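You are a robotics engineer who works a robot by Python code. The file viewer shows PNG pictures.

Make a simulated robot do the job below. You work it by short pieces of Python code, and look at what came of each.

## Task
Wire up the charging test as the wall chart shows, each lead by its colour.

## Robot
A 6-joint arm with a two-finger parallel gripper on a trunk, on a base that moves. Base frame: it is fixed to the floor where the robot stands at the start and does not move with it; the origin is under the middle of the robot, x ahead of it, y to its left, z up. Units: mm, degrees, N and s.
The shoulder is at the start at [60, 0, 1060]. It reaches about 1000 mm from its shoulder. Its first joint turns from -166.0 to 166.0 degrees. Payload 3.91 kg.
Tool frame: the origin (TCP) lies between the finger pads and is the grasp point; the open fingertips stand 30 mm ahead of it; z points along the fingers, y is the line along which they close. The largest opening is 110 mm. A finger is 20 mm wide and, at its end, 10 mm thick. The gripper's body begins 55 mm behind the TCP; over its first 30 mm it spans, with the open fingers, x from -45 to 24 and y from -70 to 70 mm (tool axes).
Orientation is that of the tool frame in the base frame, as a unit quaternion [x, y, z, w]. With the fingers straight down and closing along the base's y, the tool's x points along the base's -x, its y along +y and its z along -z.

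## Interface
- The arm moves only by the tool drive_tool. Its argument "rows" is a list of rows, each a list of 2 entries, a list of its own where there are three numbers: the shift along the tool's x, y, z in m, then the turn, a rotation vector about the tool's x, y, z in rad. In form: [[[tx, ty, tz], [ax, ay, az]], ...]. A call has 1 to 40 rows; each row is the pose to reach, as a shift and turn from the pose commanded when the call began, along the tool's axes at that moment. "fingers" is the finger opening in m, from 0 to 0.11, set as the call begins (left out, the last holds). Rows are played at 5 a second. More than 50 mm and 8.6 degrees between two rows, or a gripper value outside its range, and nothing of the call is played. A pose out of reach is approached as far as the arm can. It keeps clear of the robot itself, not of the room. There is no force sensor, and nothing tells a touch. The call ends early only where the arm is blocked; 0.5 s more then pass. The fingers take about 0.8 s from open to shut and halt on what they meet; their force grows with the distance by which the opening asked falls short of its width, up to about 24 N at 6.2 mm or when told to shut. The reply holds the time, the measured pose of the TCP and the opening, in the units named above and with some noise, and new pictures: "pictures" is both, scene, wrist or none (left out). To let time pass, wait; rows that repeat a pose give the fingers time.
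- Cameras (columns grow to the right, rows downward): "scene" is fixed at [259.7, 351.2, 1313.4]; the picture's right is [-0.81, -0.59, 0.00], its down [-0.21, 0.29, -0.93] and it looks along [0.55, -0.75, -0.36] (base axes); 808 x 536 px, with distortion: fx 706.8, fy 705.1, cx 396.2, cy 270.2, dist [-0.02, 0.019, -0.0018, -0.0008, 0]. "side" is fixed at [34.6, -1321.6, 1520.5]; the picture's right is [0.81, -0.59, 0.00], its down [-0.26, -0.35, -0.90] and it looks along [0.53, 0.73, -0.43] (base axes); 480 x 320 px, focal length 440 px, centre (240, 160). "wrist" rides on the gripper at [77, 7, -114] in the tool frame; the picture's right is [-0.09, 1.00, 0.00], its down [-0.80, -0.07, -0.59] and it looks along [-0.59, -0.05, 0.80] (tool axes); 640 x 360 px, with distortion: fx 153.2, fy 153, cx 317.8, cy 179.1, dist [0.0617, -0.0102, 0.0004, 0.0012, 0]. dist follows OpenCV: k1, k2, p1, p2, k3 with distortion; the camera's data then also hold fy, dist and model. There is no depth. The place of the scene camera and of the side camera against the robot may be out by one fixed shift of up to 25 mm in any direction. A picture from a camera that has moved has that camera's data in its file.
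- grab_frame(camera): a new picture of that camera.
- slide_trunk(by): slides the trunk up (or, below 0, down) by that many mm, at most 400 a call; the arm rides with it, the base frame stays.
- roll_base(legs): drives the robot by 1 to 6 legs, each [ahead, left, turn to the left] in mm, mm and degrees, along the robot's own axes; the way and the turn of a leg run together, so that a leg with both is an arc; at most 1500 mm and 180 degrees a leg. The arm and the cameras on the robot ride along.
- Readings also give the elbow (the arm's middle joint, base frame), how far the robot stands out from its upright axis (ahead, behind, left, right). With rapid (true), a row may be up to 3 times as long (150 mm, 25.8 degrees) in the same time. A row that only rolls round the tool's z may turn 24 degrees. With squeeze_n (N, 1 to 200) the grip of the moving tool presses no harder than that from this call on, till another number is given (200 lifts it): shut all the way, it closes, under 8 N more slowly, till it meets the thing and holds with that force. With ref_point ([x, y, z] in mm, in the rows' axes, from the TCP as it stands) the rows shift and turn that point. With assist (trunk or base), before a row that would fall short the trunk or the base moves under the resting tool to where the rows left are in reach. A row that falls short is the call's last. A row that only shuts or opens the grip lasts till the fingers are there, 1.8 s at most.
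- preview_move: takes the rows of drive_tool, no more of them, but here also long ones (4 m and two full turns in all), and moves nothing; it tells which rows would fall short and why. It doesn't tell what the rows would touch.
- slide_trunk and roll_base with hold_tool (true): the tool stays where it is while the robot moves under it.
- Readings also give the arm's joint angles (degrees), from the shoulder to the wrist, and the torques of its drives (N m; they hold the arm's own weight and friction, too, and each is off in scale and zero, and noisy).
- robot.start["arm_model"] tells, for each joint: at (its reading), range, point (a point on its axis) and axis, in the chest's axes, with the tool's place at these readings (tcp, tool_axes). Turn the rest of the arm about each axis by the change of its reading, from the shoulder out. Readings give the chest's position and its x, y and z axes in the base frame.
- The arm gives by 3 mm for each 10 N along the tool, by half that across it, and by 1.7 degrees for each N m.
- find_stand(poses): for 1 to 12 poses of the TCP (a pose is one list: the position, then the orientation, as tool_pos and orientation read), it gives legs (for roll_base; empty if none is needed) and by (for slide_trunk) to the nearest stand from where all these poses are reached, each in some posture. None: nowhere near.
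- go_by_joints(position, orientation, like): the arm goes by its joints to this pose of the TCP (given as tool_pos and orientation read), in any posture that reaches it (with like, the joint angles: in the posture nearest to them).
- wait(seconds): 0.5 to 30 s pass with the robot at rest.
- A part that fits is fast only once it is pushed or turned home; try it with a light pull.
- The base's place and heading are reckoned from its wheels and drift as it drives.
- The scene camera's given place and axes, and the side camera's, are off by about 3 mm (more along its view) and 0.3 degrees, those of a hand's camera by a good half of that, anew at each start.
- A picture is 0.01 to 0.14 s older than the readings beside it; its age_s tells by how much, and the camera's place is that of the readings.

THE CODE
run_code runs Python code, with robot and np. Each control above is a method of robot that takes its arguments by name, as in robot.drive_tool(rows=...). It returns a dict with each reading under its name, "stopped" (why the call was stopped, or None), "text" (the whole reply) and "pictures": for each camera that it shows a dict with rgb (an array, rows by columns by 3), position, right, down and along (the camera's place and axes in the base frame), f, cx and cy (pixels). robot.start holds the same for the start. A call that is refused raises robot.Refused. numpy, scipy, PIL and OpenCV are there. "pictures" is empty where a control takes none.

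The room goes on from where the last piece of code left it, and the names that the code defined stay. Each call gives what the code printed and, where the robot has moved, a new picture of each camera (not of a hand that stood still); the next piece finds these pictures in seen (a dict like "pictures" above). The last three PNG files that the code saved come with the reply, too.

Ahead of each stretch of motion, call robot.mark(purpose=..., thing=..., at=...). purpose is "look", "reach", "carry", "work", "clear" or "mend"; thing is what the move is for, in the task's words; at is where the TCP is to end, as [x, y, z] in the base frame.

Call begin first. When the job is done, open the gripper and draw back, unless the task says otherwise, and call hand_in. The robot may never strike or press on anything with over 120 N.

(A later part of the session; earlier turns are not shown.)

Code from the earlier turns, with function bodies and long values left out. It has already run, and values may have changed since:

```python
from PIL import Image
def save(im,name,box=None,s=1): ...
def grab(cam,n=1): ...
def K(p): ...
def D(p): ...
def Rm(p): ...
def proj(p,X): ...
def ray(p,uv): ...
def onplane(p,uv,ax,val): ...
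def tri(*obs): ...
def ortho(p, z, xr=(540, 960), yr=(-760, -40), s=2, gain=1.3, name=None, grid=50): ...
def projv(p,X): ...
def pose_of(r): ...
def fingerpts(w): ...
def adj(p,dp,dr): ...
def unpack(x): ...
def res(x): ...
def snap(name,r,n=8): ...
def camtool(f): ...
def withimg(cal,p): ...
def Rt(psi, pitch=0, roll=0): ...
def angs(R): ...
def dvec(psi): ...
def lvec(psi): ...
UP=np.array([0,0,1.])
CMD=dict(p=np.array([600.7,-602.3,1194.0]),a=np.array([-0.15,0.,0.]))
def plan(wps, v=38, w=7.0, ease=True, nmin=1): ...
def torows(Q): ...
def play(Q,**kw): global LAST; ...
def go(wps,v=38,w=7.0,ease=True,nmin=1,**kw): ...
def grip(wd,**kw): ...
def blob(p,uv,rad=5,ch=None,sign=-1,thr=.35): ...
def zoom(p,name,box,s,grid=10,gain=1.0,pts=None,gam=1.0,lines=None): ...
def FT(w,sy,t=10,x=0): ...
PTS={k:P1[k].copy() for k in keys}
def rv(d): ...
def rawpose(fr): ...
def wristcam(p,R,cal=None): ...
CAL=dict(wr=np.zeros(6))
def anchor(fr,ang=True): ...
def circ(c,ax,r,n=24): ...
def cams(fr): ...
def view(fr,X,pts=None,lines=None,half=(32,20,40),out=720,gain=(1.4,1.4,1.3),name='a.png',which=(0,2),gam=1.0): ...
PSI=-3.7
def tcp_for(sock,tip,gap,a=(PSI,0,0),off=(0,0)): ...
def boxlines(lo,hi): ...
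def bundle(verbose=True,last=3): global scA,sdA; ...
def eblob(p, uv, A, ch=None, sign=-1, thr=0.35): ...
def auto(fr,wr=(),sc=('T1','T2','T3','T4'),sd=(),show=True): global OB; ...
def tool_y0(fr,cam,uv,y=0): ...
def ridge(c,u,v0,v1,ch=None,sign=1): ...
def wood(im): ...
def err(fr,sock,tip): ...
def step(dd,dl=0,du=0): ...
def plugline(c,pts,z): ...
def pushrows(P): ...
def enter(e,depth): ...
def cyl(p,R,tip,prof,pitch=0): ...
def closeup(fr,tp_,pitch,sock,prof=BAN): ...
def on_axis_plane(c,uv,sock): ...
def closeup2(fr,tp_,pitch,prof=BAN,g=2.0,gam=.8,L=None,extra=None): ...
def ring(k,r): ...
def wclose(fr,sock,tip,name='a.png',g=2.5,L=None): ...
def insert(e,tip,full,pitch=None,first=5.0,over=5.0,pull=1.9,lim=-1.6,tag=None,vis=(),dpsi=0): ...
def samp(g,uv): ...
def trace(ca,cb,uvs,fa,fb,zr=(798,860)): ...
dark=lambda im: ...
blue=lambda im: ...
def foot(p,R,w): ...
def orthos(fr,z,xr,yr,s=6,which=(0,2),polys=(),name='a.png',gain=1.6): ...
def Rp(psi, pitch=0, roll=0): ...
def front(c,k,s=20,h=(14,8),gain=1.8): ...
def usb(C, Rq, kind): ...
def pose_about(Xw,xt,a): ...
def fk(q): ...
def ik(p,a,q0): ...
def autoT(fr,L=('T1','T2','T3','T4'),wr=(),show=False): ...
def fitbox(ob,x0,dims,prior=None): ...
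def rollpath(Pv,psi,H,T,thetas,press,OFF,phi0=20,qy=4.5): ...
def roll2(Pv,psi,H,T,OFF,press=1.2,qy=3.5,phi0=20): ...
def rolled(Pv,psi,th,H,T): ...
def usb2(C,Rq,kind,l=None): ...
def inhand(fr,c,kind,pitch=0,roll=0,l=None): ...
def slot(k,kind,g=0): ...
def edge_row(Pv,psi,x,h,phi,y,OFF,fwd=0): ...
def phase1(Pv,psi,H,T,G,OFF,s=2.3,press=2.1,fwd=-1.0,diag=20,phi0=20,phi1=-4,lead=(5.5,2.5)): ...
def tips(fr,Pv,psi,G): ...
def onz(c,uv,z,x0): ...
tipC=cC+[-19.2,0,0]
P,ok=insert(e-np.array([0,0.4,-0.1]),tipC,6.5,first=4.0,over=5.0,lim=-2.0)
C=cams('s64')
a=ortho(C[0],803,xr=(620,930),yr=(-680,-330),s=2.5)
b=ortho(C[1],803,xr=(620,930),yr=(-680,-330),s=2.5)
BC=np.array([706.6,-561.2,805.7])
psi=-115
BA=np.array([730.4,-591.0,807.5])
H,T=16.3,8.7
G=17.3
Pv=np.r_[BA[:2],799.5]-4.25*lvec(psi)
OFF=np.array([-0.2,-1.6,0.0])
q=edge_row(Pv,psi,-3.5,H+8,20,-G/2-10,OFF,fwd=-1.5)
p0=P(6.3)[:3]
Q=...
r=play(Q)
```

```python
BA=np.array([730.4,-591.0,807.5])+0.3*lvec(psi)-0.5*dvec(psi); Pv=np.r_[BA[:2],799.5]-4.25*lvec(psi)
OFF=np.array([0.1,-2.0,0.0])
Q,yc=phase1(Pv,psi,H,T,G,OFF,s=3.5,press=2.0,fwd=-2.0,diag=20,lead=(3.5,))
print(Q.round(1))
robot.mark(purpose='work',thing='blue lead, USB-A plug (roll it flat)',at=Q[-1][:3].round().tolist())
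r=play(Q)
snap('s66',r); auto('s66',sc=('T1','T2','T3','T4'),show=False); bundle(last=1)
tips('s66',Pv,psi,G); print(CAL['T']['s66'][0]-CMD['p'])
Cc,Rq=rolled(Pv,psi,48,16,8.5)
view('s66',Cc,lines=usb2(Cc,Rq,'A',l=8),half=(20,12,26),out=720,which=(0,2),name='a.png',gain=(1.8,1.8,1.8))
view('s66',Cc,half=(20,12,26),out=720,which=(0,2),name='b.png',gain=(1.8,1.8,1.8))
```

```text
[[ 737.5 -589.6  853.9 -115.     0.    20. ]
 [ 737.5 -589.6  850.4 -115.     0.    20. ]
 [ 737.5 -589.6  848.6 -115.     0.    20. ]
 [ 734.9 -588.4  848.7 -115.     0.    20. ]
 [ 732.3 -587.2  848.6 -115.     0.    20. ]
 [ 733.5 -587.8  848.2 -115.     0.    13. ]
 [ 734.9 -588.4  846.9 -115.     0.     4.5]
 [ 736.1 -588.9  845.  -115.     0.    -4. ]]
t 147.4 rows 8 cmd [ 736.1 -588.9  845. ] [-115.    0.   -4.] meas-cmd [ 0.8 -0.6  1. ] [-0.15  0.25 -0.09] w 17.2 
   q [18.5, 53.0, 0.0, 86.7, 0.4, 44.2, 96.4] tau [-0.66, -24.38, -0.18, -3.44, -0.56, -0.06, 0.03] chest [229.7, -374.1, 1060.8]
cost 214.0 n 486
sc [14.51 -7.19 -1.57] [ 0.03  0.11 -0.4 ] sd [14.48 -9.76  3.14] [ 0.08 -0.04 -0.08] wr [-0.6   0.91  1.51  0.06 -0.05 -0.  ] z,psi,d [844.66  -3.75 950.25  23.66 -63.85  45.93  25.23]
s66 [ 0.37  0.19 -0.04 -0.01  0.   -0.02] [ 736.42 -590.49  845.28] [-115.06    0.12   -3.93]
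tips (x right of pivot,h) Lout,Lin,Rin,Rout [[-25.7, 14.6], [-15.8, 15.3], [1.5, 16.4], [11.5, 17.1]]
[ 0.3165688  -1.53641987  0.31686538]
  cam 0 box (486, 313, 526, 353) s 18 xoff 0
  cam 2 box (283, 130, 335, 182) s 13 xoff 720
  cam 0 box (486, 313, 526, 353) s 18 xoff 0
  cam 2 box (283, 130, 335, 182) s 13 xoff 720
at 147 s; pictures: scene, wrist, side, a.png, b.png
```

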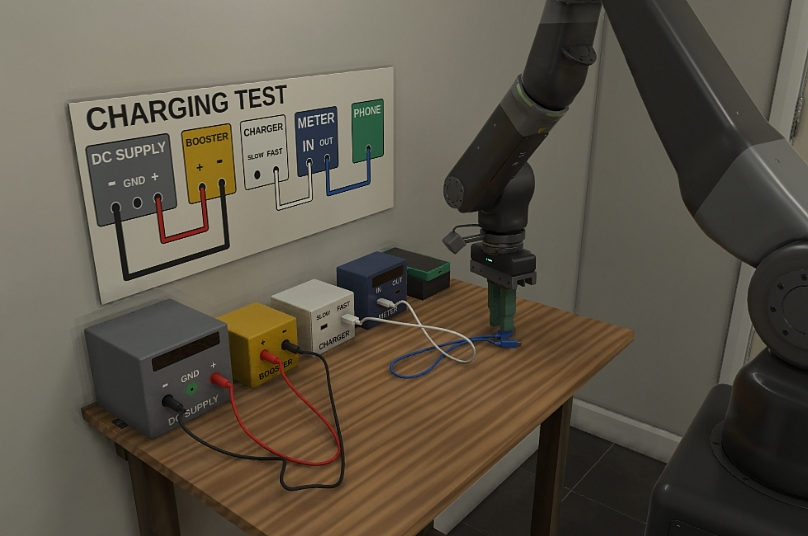

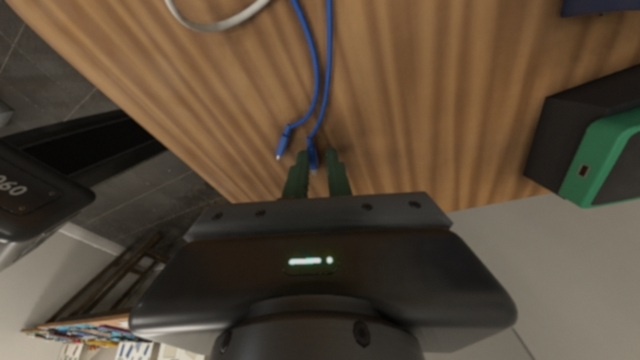

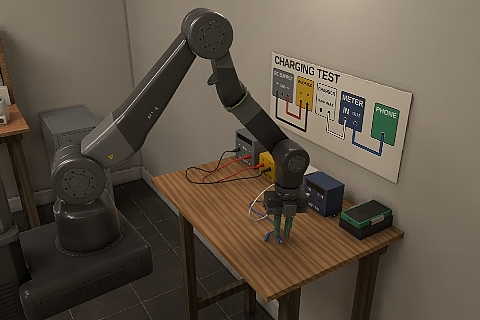

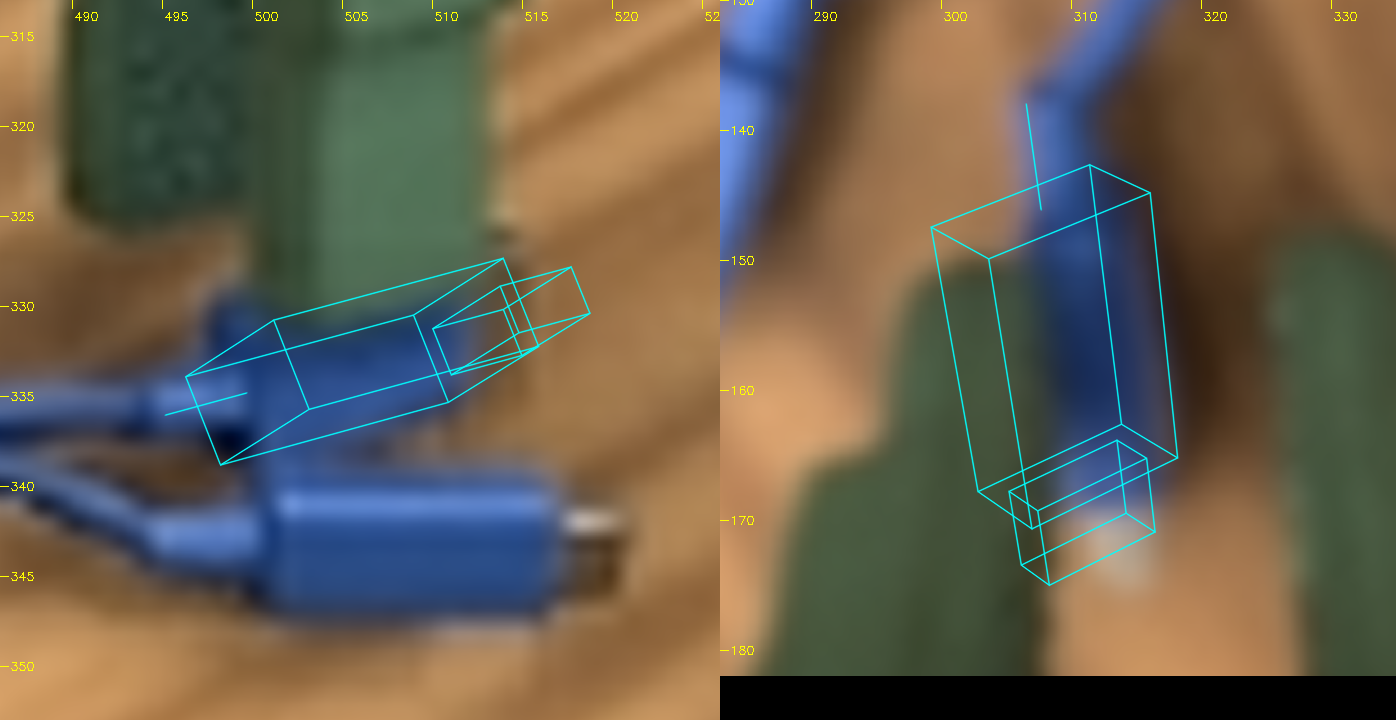

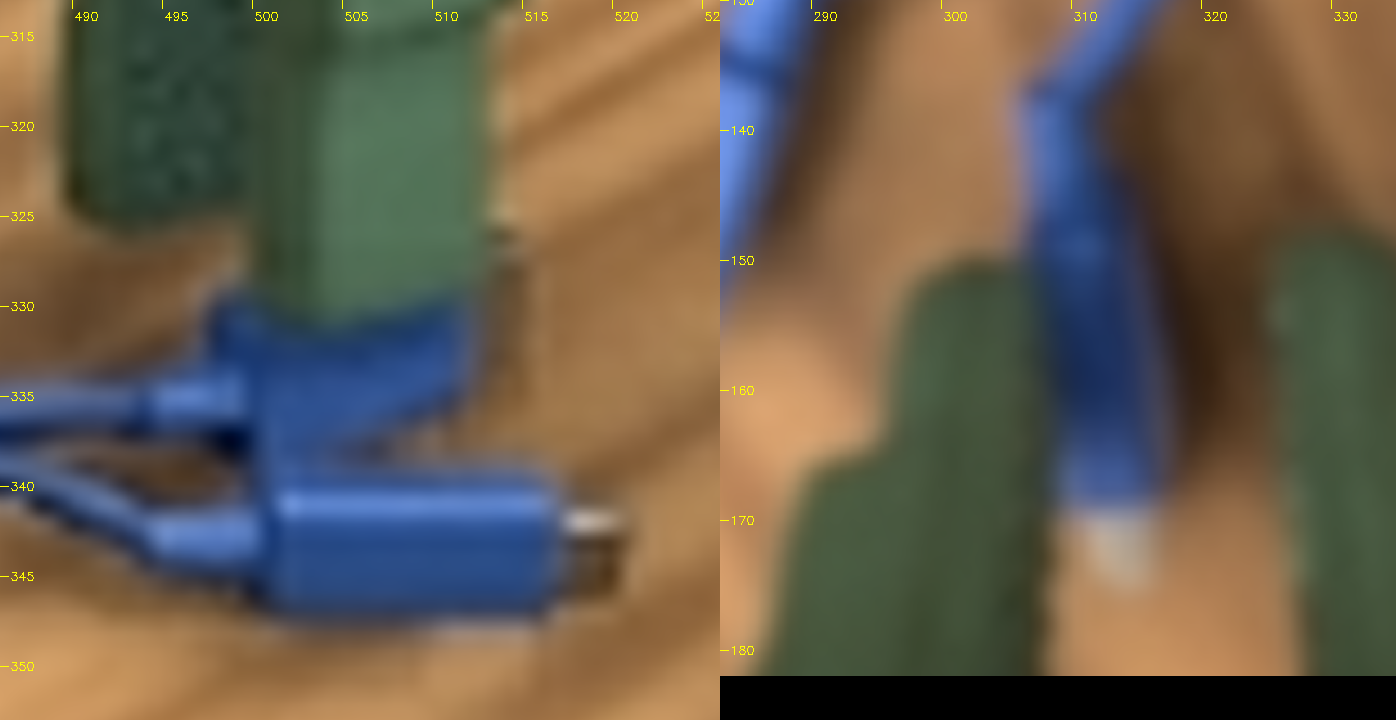

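```python
BA2=BA-2.8*lvec(psi)+0.5*dvec(psi)
view('s66',BA2,lines=usb2(BA2,Rp(-113.5,0,90),'A',l=8),half=(16,10,24),out=720,which=(0,2),name='a.png',gain=(1.8,1.8,2.2))
view('s66',BA2,lines=usb2(BA2,Rp(-113.5,0,90),'A',l=8),half=(16,10,24),out=720,which=(1,),name='b.png',gain=(1.8,1.8,2.2))
```

```text
cam 0 box (488, 316, 520, 348) s 22 xoff 0
  cam 2 box (289, 132, 337, 180) s 15 xoff 704
  cam 1 box (269, 228, 289, 248) s 36 xoff 0
at 147 s; pictures: a.png, b.png
```

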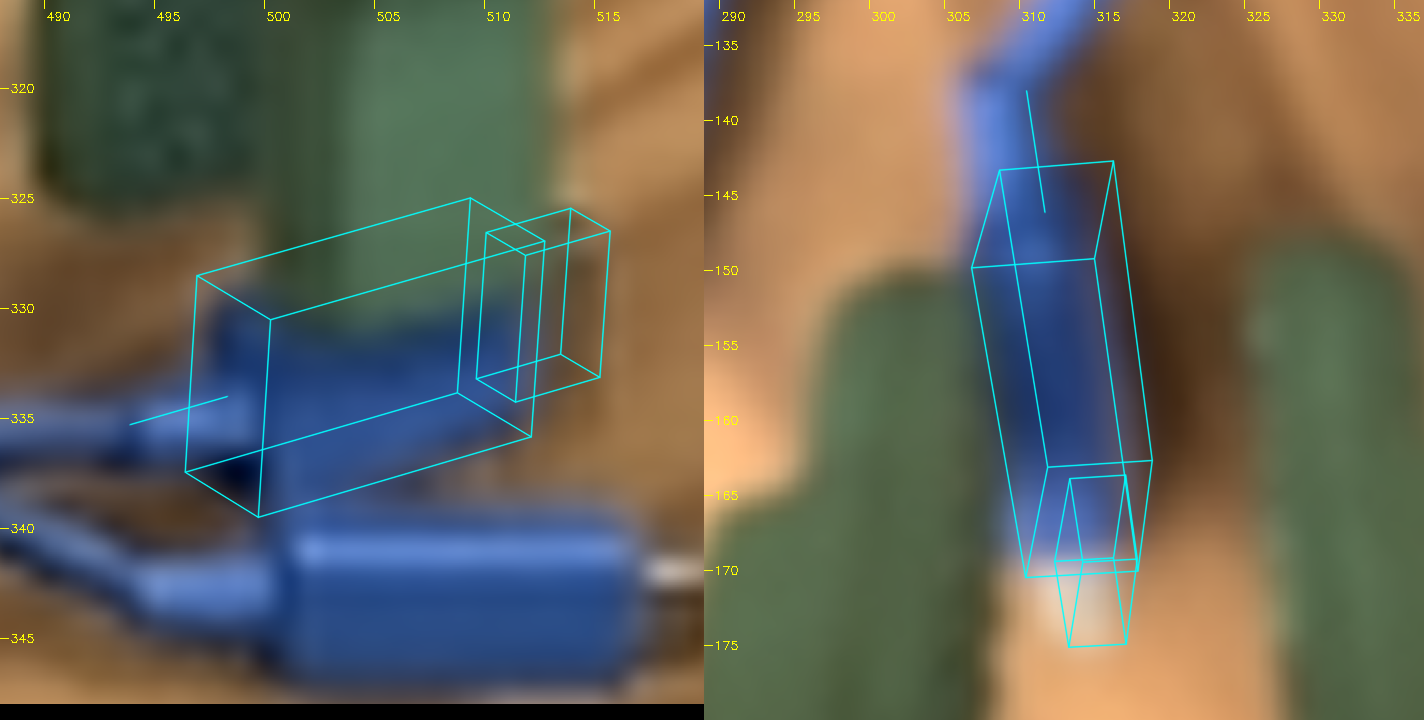

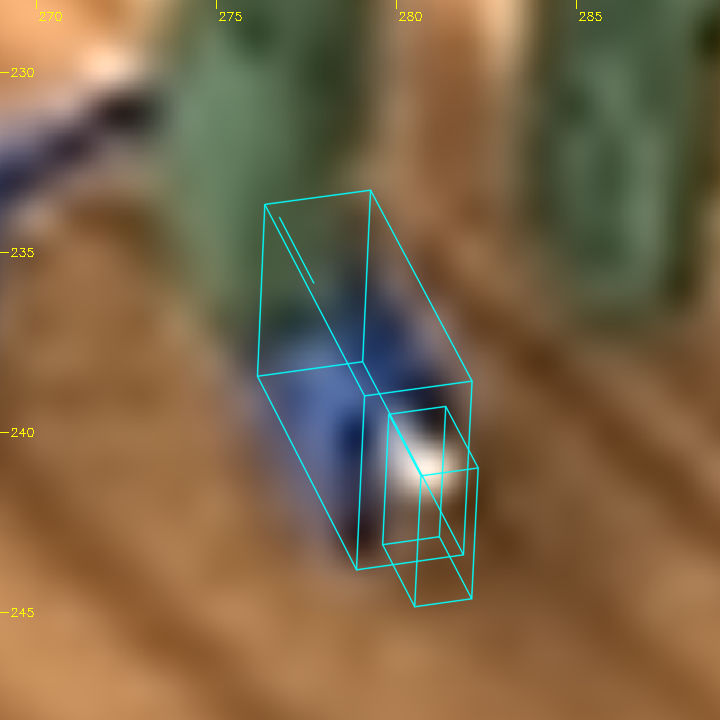

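```python
BA2=BA-4.2*lvec(psi)+0.2*dvec(psi); psi=-113.5; Pv=np.r_[BA2[:2],799.5]-4.25*lvec(psi)
OFF=np.array([0.3,-2.0,0.0])
Q,yc=phase1(Pv,psi,H,T,G,OFF,s=2.0,press=2.9,fwd=-2.0,diag=21,lead=(2.6,))
Q=np.vstack([[edge_row(Pv,psi,4.0,H+3.4,3,-G/2-10,OFF,-2),edge_row(Pv,psi,0,H+3.6,11.5,-G/2-10,OFF,-2)],Q])
print(Q.round(1))
robot.mark(purpose='mend',thing='blue lead, USB-A plug (roll it flat)',at=Q[-1][:3].round().tolist())
try:
    r=play(Q)
except robot.Refused as ex:
    print(ex); raise
snap('s67',r); auto('s67',sc=('T1','T2','T3','T4'),show=False); bundle(last=1)
tips('s67',Pv,psi,G); print(CAL['T']['s67'][0]-CMD['p'])
Cc,Rq=rolled(Pv,psi,48,16,8.5)
view('s67',Cc,lines=usb2(Cc,Rq,'A',l=8),half=(20,12,26),out=720,which=(0,2),name='a.png',gain=(1.8,1.8,2.2))
view('s67',Cc,half=(20,12,26),out=720,which=(1,2),name='b.png',gain=(1.8,1.8,2.2))
```

```text
[[ 735.6 -588.8  850.1 -113.5    0.     3. ]
 [ 734.9 -588.5  852.5 -113.5    0.    11.5]
 [ 732.1 -587.2  853.  -113.5    0.    20. ]
 [ 732.1 -587.2  850.4 -113.5    0.    20. ]
 [ 732.1 -587.2  847.8 -113.5    0.    20. ]
 [ 729.5 -586.1  847.6 -113.5    0.    20. ]
 [ 726.9 -585.   847.2 -113.5    0.    20. ]
 [ 728.1 -585.5  847.  -113.5    0.    13. ]
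 [ 729.3 -586.   845.9 -113.5    0.     4.5]
 [ 730.4 -586.5  844.2 -113.5    0.    -4. ]]
t 149.8 rows 10 cmd [ 730.4 -586.5  844.2] [-113.5    0.    -4. ] meas-cmd [ 1.8 -0.7  1.5] [-0.01 -0.03  0.19] w 17.2 
   q [18.5, 52.5, 0.0, 88.1, 0.4, 43.1, 95.0] tau [-1.53, -23.16, 0.13, -3.14, -0.44, -0.04, 0.09] chest [229.7, -374.2, 1060.8]
cost 218.3 n 490
sc [14.37 -7.21 -1.64] [ 0.03  0.1  -0.39] sd [14.4  -9.81  3.09] [ 0.08 -0.05 -0.08] wr [-0.59  0.91  1.51  0.06 -0.06 -0.  ] z,psi,d [844.68  -3.75 950.24  23.68 -63.86  45.92  25.23]
s67 [ 0.04  0.05 -0.28  0.02  0.05 -0.02] [ 730.32 -588.36  845.11] [-113.6     0.05   -3.68]
tips (x right of pivot,h) Lout,Lin,Rin,Rout [[-23.7, 14.5], [-13.7, 15.1], [3.5, 16.2], [13.5, 16.9]]
[-0.04995506 -1.86153456  0.93878461]
  cam 0 box (487, 314, 527, 354) s 18 xoff 0
  cam 2 box (284, 130, 336, 182) s 13 xoff 720
  cam 1 box (264, 226, 288, 250) s 30 xoff 0
  cam 2 box (284, 130, 336, 182) s 13 xoff 720
at 150 s; pictures: scene, wrist, side, a.png, b.png
```

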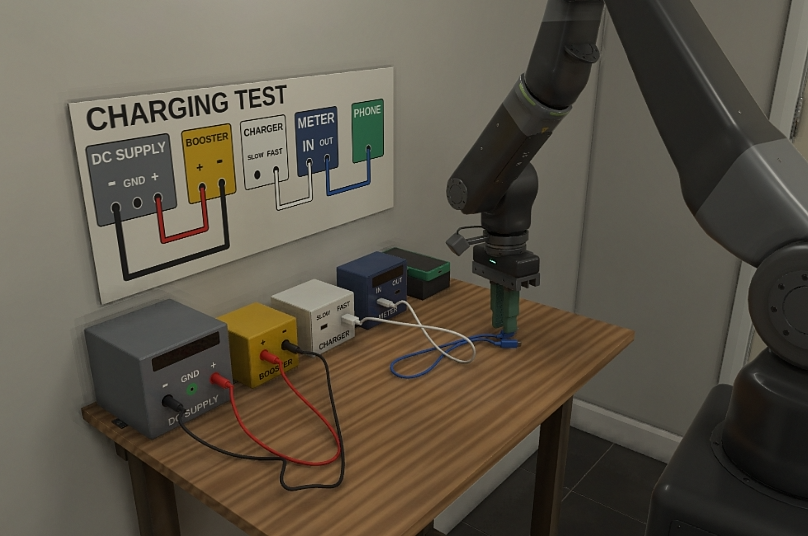

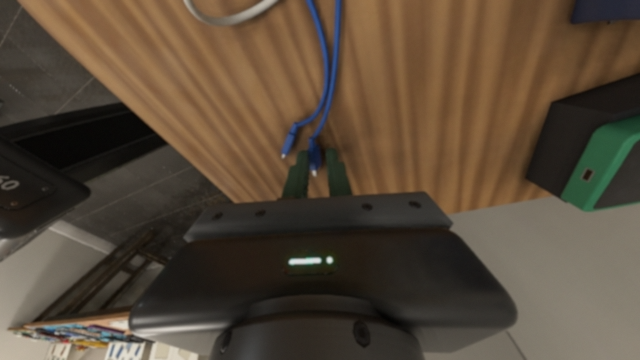

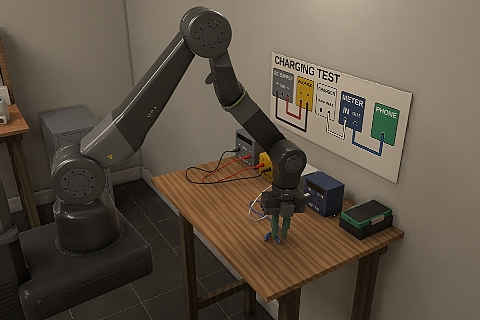

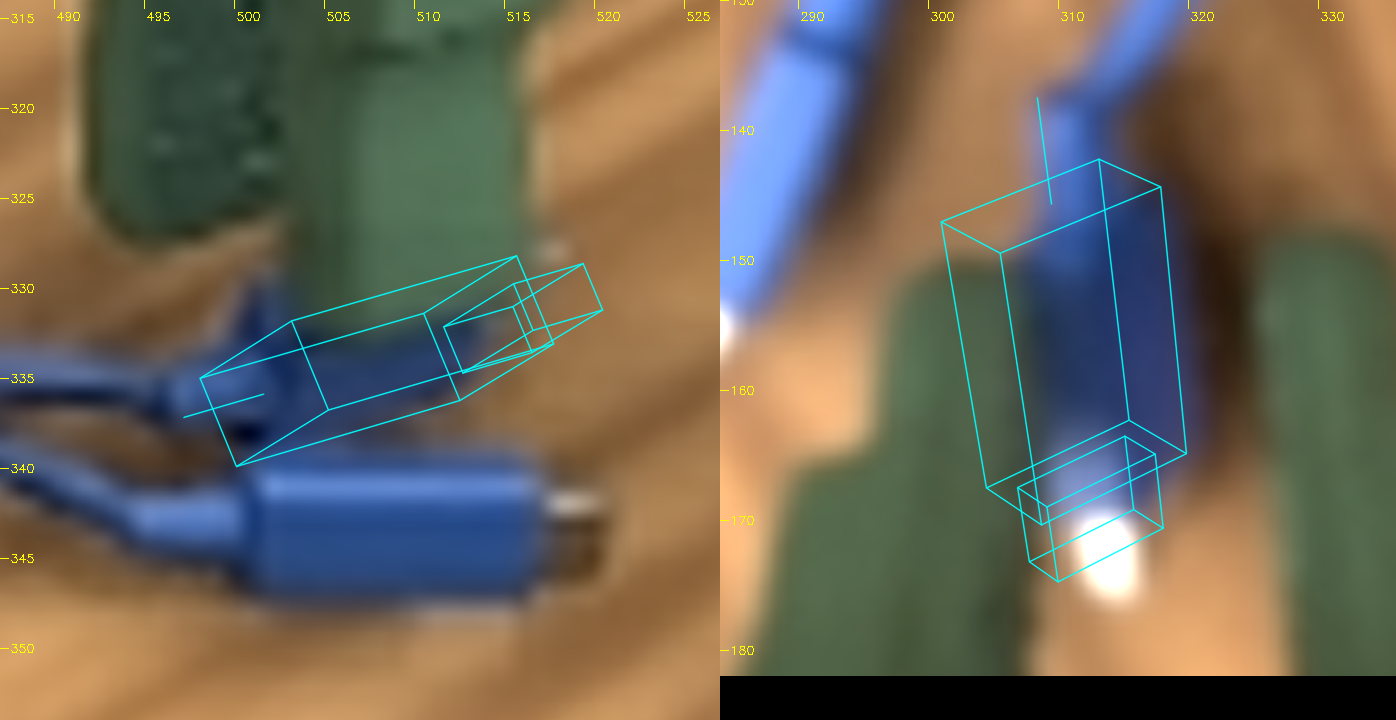

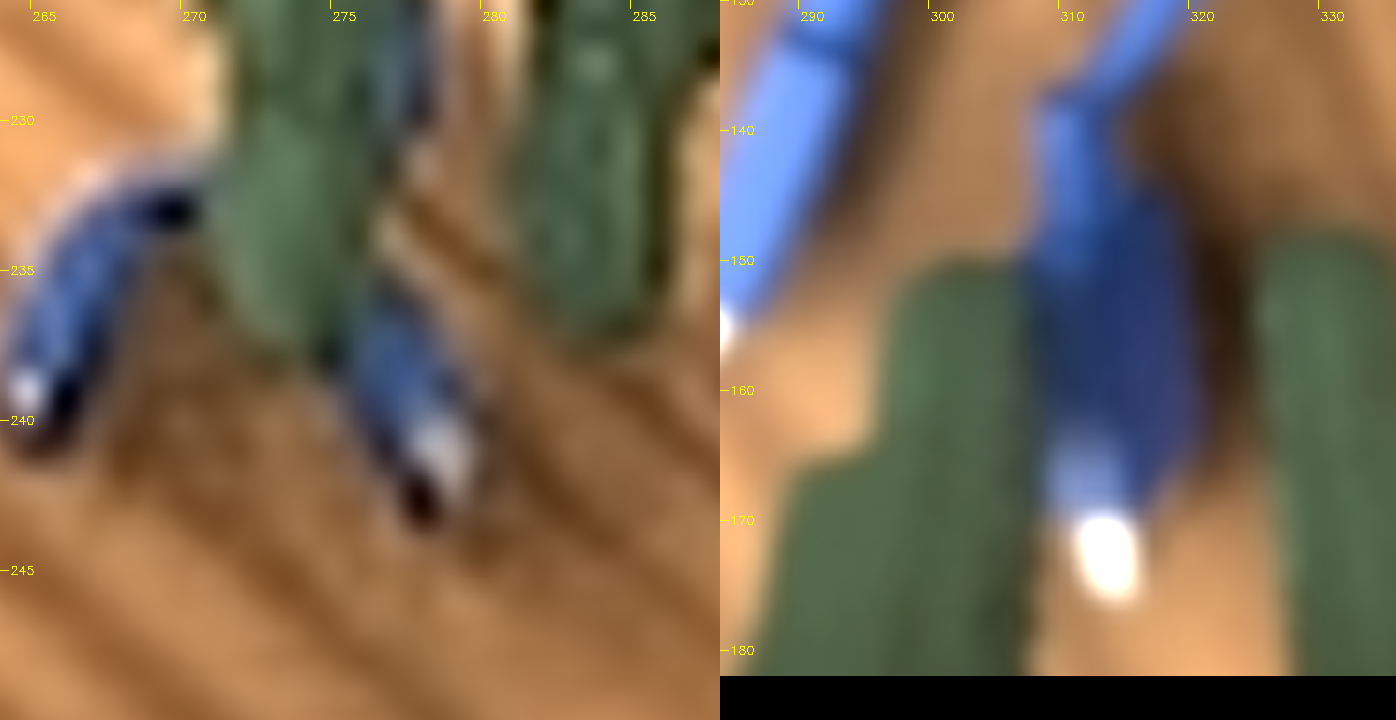

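```python
Pv=Pv-0.3*lvec(psi); OFF=np.array([0.2,-1.9,0.2]); yo=-G/2-10; s=2.5; pr=2.6; fw=-1.0
Q=[edge_row(Pv,psi,0.5,17.8,0,-G/2,OFF,-2),edge_row(Pv,psi,3.5,20.0,7,yo,OFF,fw),edge_row(Pv,psi,-s+.5,19.8,13,yo,OFF,fw),edge_row(Pv,psi,-s,17.6,15,yo,OFF,fw),edge_row(Pv,psi,-s,15.4,15,yo,OFF,fw),edge_row(Pv,psi,-s,H-pr,15,yo,OFF,fw)]
for th in (5,10,15):
    t=np.radians(th); Q.append(edge_row(Pv,psi,H*np.sin(t)-s*np.cos(t),H*np.cos(t)+s*np.sin(t)-pr,15,yo,OFF,fw))
yc=yo+T-s; r_=np.hypot(H,T)
Q.append(edge_row(Pv,psi,-2.0,np.sqrt(r_**2-4)-pr,15,yc,OFF,fw))
Q.append(edge_row(Pv,psi,0,r_-pr,14,yc,OFF,fw))
print(np.round(Q,1))
robot.mark(purpose='mend',thing='blue lead, USB-A plug (roll it flat)',at=Q[-1][:3].round().tolist())
r=play(Q)
snap('s68',r); auto('s68',sc=('T1','T2','T3','T4'),show=False); bundle(last=1)
tips('s68',Pv,psi,G); print(CAL['T']['s68'][0]-CMD['p'])
Cc,Rq=rolled(Pv,psi,28,16,8.5)
view('s68',Cc,lines=usb2(Cc,Rq,'A',l=8),half=(16,11,22),out=600,which=(0,1,2),name='a.png',gain=(1.8,1.8,2.2))
view('s68',Cc,half=(16,11,22),out=600,which=(0,1,2),name='b.png',gain=(1.8,1.8,2.2))
```

```text
[[ 730.9 -586.8  847.1 -113.5    0.     0. ]
 [ 733.4 -589.   851.3 -113.5    0.     7. ]
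 [ 735.3 -589.8  852.5 -113.5    0.    13. ]
 [ 734.7 -589.5  850.7 -113.5    0.    15. ]
 [ 734.7 -589.5  848.5 -113.5    0.    15. ]
 [ 734.7 -589.5  846.8 -113.5    0.    15. ]
 [ 733.4 -589.   847.  -113.5    0.    15. ]
 [ 732.1 -588.4  847.  -113.5    0.    15. ]
 [ 730.8 -587.8  846.9 -113.5    0.    15. ]
 [ 728.8 -586.9  847.3 -113.5    0.    15. ]
 [ 727.4 -586.4  847.3 -113.5    0.    14. ]]
t 152.5 rows 11 cmd [ 727.4 -586.4  847.3] [-113.5    0.    14. ] meas-cmd [ 1.1 -1.9  3.9] [-0.03  0.08  0.37] w 16.4 
   q [17.8, 48.6, 0.0, 100.9, -5.5, 16.2, 100.9] tau [-1.81, -17.07, -0.1, -0.36, 0.06, 0.53, 0.0] chest [228.9, -374.0, 1060.9]
cost 221.8 n 494
sc [14.26 -7.27 -1.53] [ 0.03  0.1  -0.39] sd [14.41 -9.84  3.15] [ 0.08 -0.05 -0.08] wr [-0.59  0.91  1.51  0.06 -0.05 -0.01] z,psi,d [844.67  -3.74 950.23  23.68 -63.86  45.92  25.22]
s68 [ 0.1   0.02 -0.03 -0.   -0.03 -0.05] [ 728.56 -589.08  850.47] [-113.5     0.01   14.55]
tips (x right of pivot,h) Lout,Lin,Rin,Rout [[-31.6, 26.6], [-21.9, 24.1], [-5.1, 19.8], [4.5, 17.2]]
[ 1.11496202 -2.70699286  3.17440038]
  cam 0 box (490, 317, 522, 349) s 18 xoff 0
  cam 1 box (265, 227, 287, 249) s 27 xoff 576
  cam 2 box (281, 133, 325, 177) s 13 xoff 1170
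  cam 0 box (490, 317, 522, 349) s 18 xoff 0
  cam 1 box (265, 227, 287, 249) s 27 xoff 576
  cam 2 box (281, 133, 325, 177) s 13 xoff 1170
at 152 s; pictures: scene, wrist, side, a.png, b.png
```

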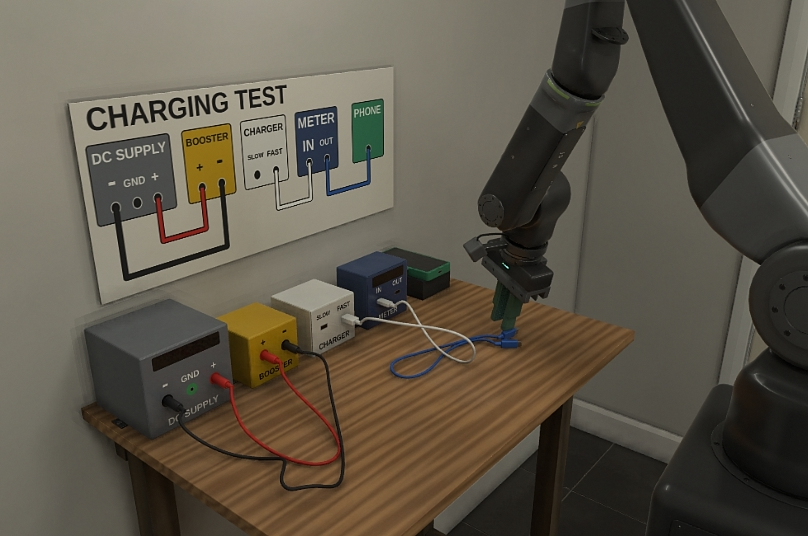

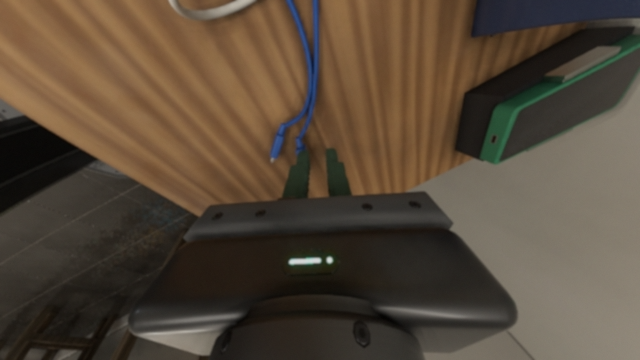

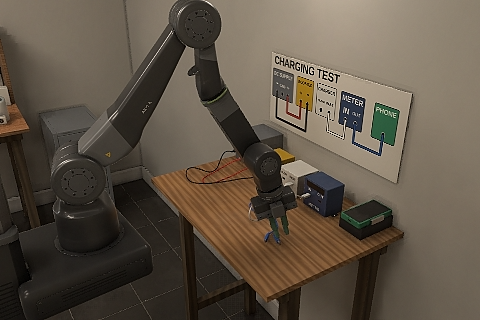

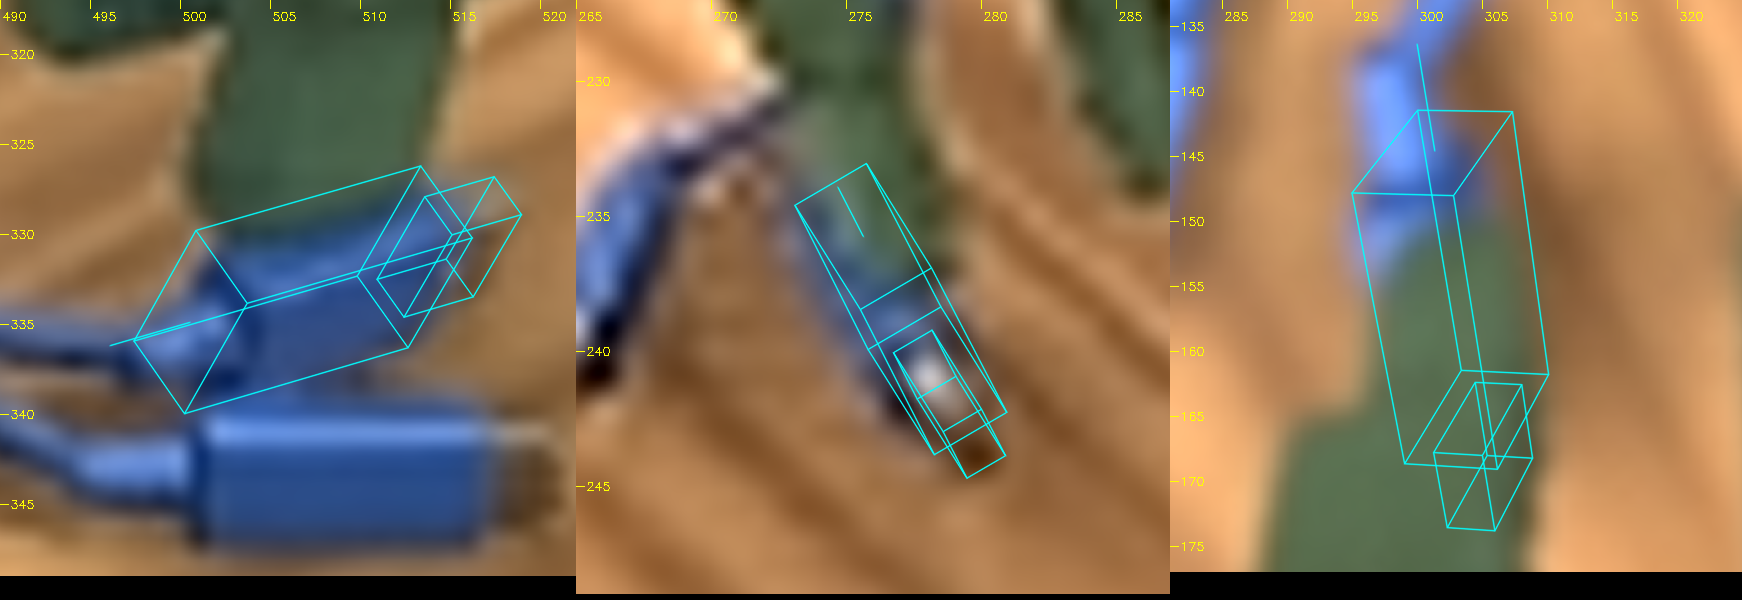

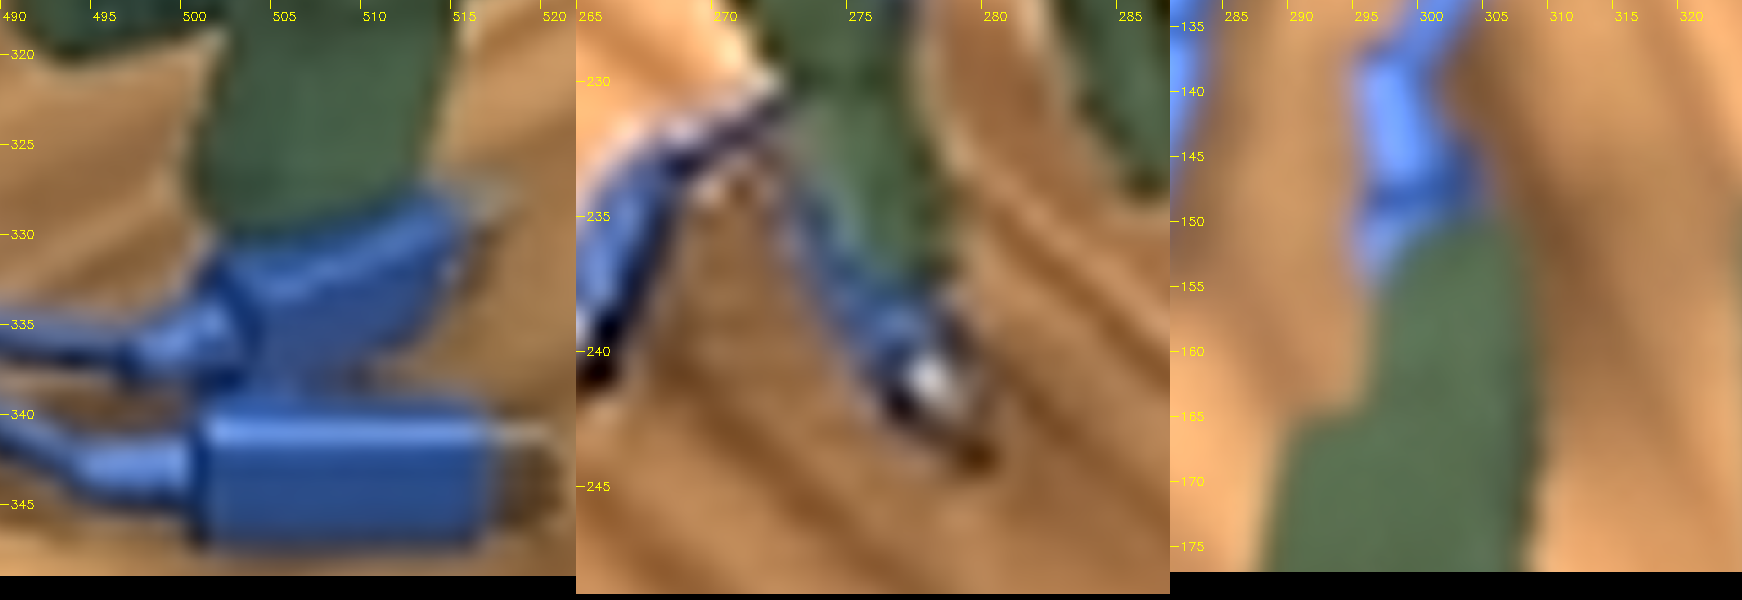

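```python
Pv=Pv-2.5*lvec(psi); OFF=np.array([0.5,-2.2,0.2]); yc=-G/2-4.9
Q=[edge_row(Pv,psi,x,h,ph,yc,OFF,fw) for x,h,ph in ((-0.8,15.9,11.5),(1.3,16.0,8),(3.6,15.9,4),(5.9,15.6,0),(8.0,15.1,-4))]
print(np.round(Q,1))
robot.mark(purpose='work',thing='blue lead, USB-A plug (roll it flat)',at=Q[-1][:3].round().tolist())
r=play(Q)
snap('s69',r); auto('s69',sc=('T1','T2','T3','T4'),show=False); bundle(last=1)
tips('s69',Pv,psi,G); print(CAL['T']['s69'][0]-CMD['p'])
Cc,Rq=rolled(Pv,psi,54,16,8.5)
view('s69',Cc,lines=usb2(Cc,Rq,'A',l=8),half=(16,11,26),out=600,which=(0,1,2),name='a.png',gain=(1.8,1.8,2.2))
view('s69',Cc,half=(16,11,26),out=600,which=(0,1,2),name='b.png',gain=(1.8,1.8,2.2))
```

```text
[[ 727.9 -586.4  847.3 -113.5    0.    11.5]
 [ 727.7 -586.3  846.9 -113.5    0.     8. ]
 [ 727.6 -586.3  846.1 -113.5    0.     4. ]
 [ 727.4 -586.2  844.9 -113.5    0.     0. ]
 [ 727.4 -586.2  843.4 -113.5    0.    -4. ]]
t 154.6 rows 5 cmd [ 727.4 -586.2  843.4] [-113.5    0.    -4. ] meas-cmd [-0.5 -0.4 -0.5] [ 0.15 -0.04  0.18] w 17.7 
   q [18.7, 52.5, 0.0, 88.7, 0.6, 42.5, 94.4] tau [0.06, -24.62, 0.08, -3.46, -0.54, 0.01, 0.0] chest [229.5, -374.0, 1060.9]
cost 224.7 n 498
sc [14.1  -7.32 -1.48] [ 0.04  0.1  -0.38] sd [14.36 -9.89  3.15] [ 0.08 -0.05 -0.08] wr [-0.6   0.9   1.51  0.06 -0.05 -0.01] z,psi,d [844.66  -3.74 950.24  23.68 -63.87  45.92  25.22]
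s69 [-0.25 -0.39  0.33  0.02  0.01 -0.05] [ 726.13 -588.05  842.98] [-113.49   -0.23   -3.63]
tips (x right of pivot,h) Lout,Lin,Rin,Rout [[-22.6, 12.4], [-12.6, 13.0], [4.7, 14.1], [14.7, 14.7]]
[-1.27022892 -1.86170003 -0.40400012]
  cam 0 box (493, 319, 525, 351) s 18 xoff 0
  cam 1 box (263, 227, 285, 249) s 27 xoff 576
  cam 2 box (284, 130, 336, 182) s 11 xoff 1170
  cam 0 box (493, 319, 525, 351) s 18 xoff 0
  cam 1 box (263, 227, 285, 249) s 27 xoff 576
  cam 2 box (284, 130, 336, 182) s 11 xoff 1170
at 155 s; pictures: scene, wrist, side, a.png, b.png
```

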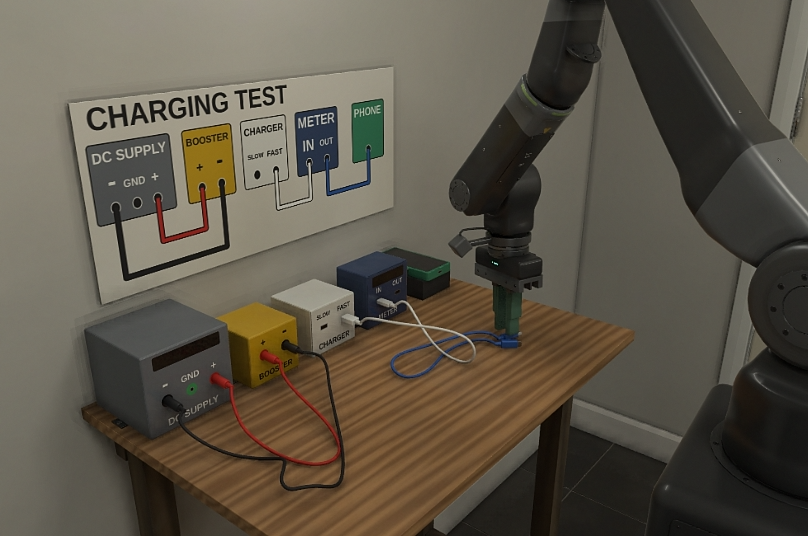

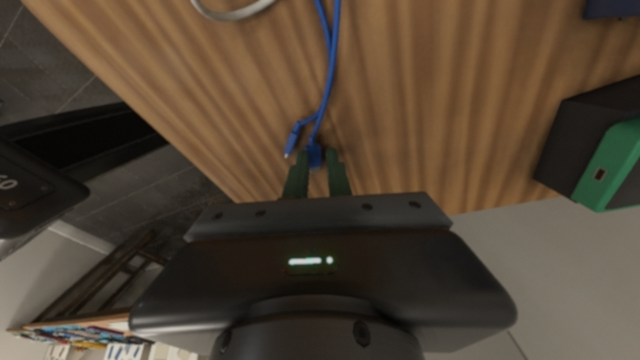

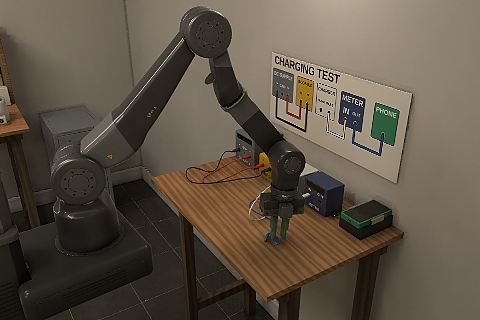

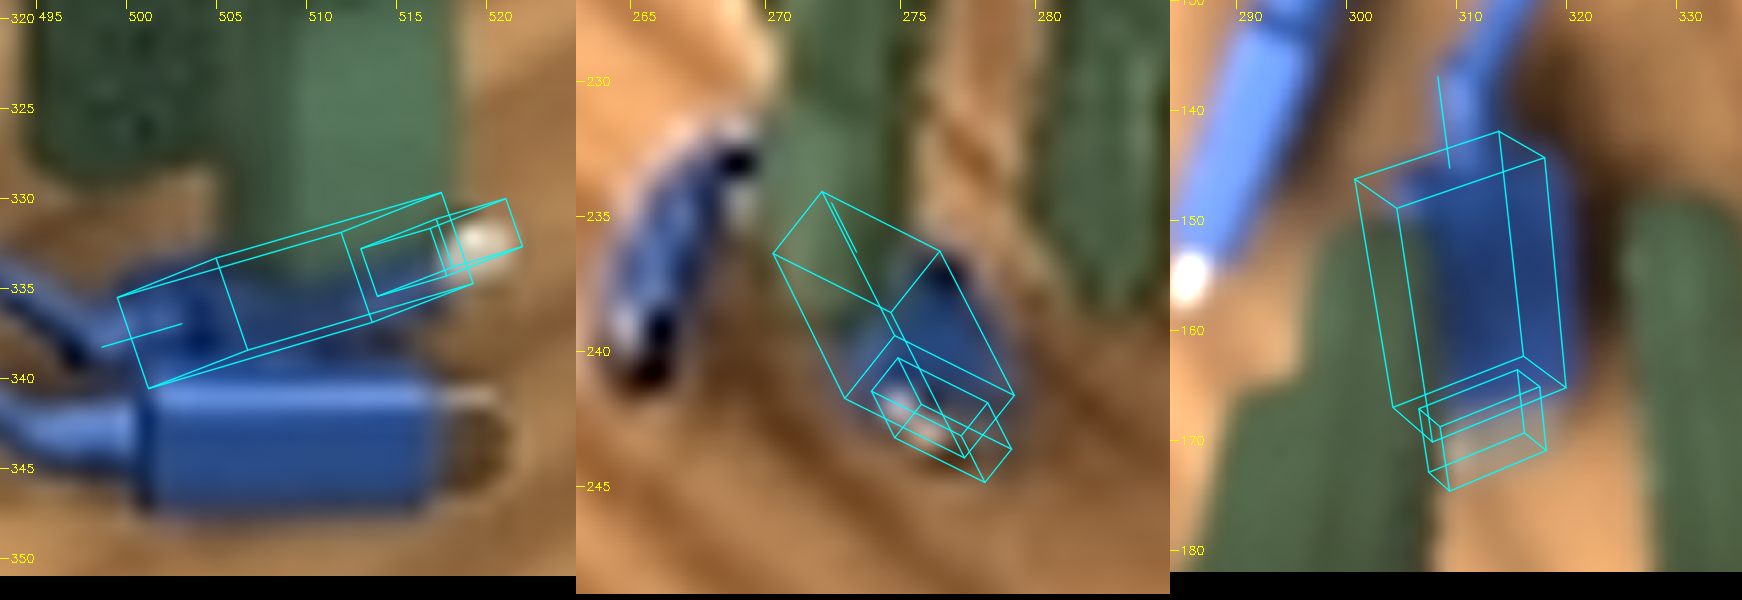

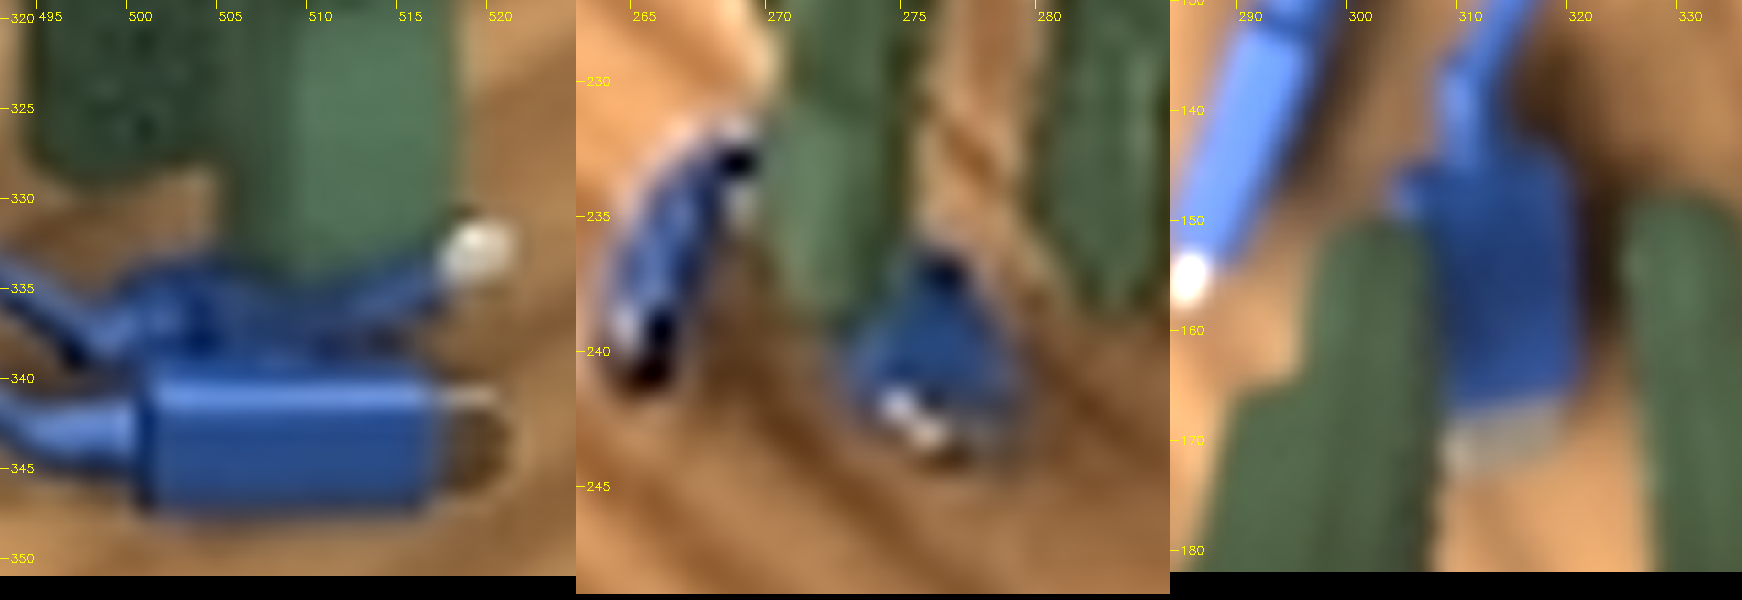

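```python
xt=[0,-G/2,30]; X0=CMD['p']+Rt(*CMD['a'])@xt
Q=[np.r_[pose_about(X0-lvec(psi)*s_-dvec(psi)*b+UP*u,xt,np.array([ps,0,ph])),ps,0,ph] for s_,b,u,ph,ps in ((-0.3,0.3,-1.2,-7.5,-114.5),(-0.3,0.8,-2.8,-11.5,-116),(0,1.2,-4.4,-15,-117.5))]
robot.mark(purpose='work',thing='blue lead, USB-A plug (roll it flat)',at=Q[-1][:3].round().tolist())
r=play(Q); psi=-117.5
snap('s70',r); auto('s70',sc=('T1','T2','T3','T4'),show=False); bundle(last=1)
tips('s70',Pv,psi,G); print(CAL['T']['s70'][0]-CMD['p'])
p,R=CAL['T']['s70']; Cc=p+R@[0,-5,32]
view('s70',Cc,half=(18,12,30),out=600,which=(0,1,2),name='b.png',gain=(1.8,1.8,2.2))
```

```text
t 155.8 rows 3 cmd [ 732.3 -588.3  836.4] [-117.5    0.   -15. ] meas-cmd [-0.2 -1.5  0.7] [-0.05  0.07  0.04] w 17.7 
   q [19.4, 57.2, 0.0, 79.7, 2.4, 57.9, 96.7] tau [-0.77, -25.59, 0.09, -3.62, -0.53, 0.16, 0.02] chest [230.3, -372.9, 1059.5]
cost 229.6 n 502
sc [13.95 -7.38 -1.47] [ 0.04  0.09 -0.37] sd [14.29 -9.92  3.09] [ 0.08 -0.05 -0.08] wr [-0.59  0.9   1.49  0.06 -0.06 -0.01] z,psi,d [844.68  -3.74 950.23  23.69 -63.89  45.92  25.22]
s70 [ 0.26 -0.27  1.    0.02  0.03 -0.03] [ 731.56 -590.18  837.27] [-117.38   -0.03  -14.87]
tips (x right of pivot,h) Lout,Lin,Rin,Rout [[-21.9, 4.0], [-12.3, 6.6], [4.5, 11.0], [14.1, 13.6]]
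[-0.79123122 -1.92741579  0.87280767]
  cam 0 box (489, 316, 525, 352) s 16 xoff 0
  cam 1 box (263, 226, 287, 250) s 25 xoff 576
  cam 2 box (282, 127, 342, 187) s 10 xoff 1176
at 156 s; pictures: scene, wrist, side, b.png
```

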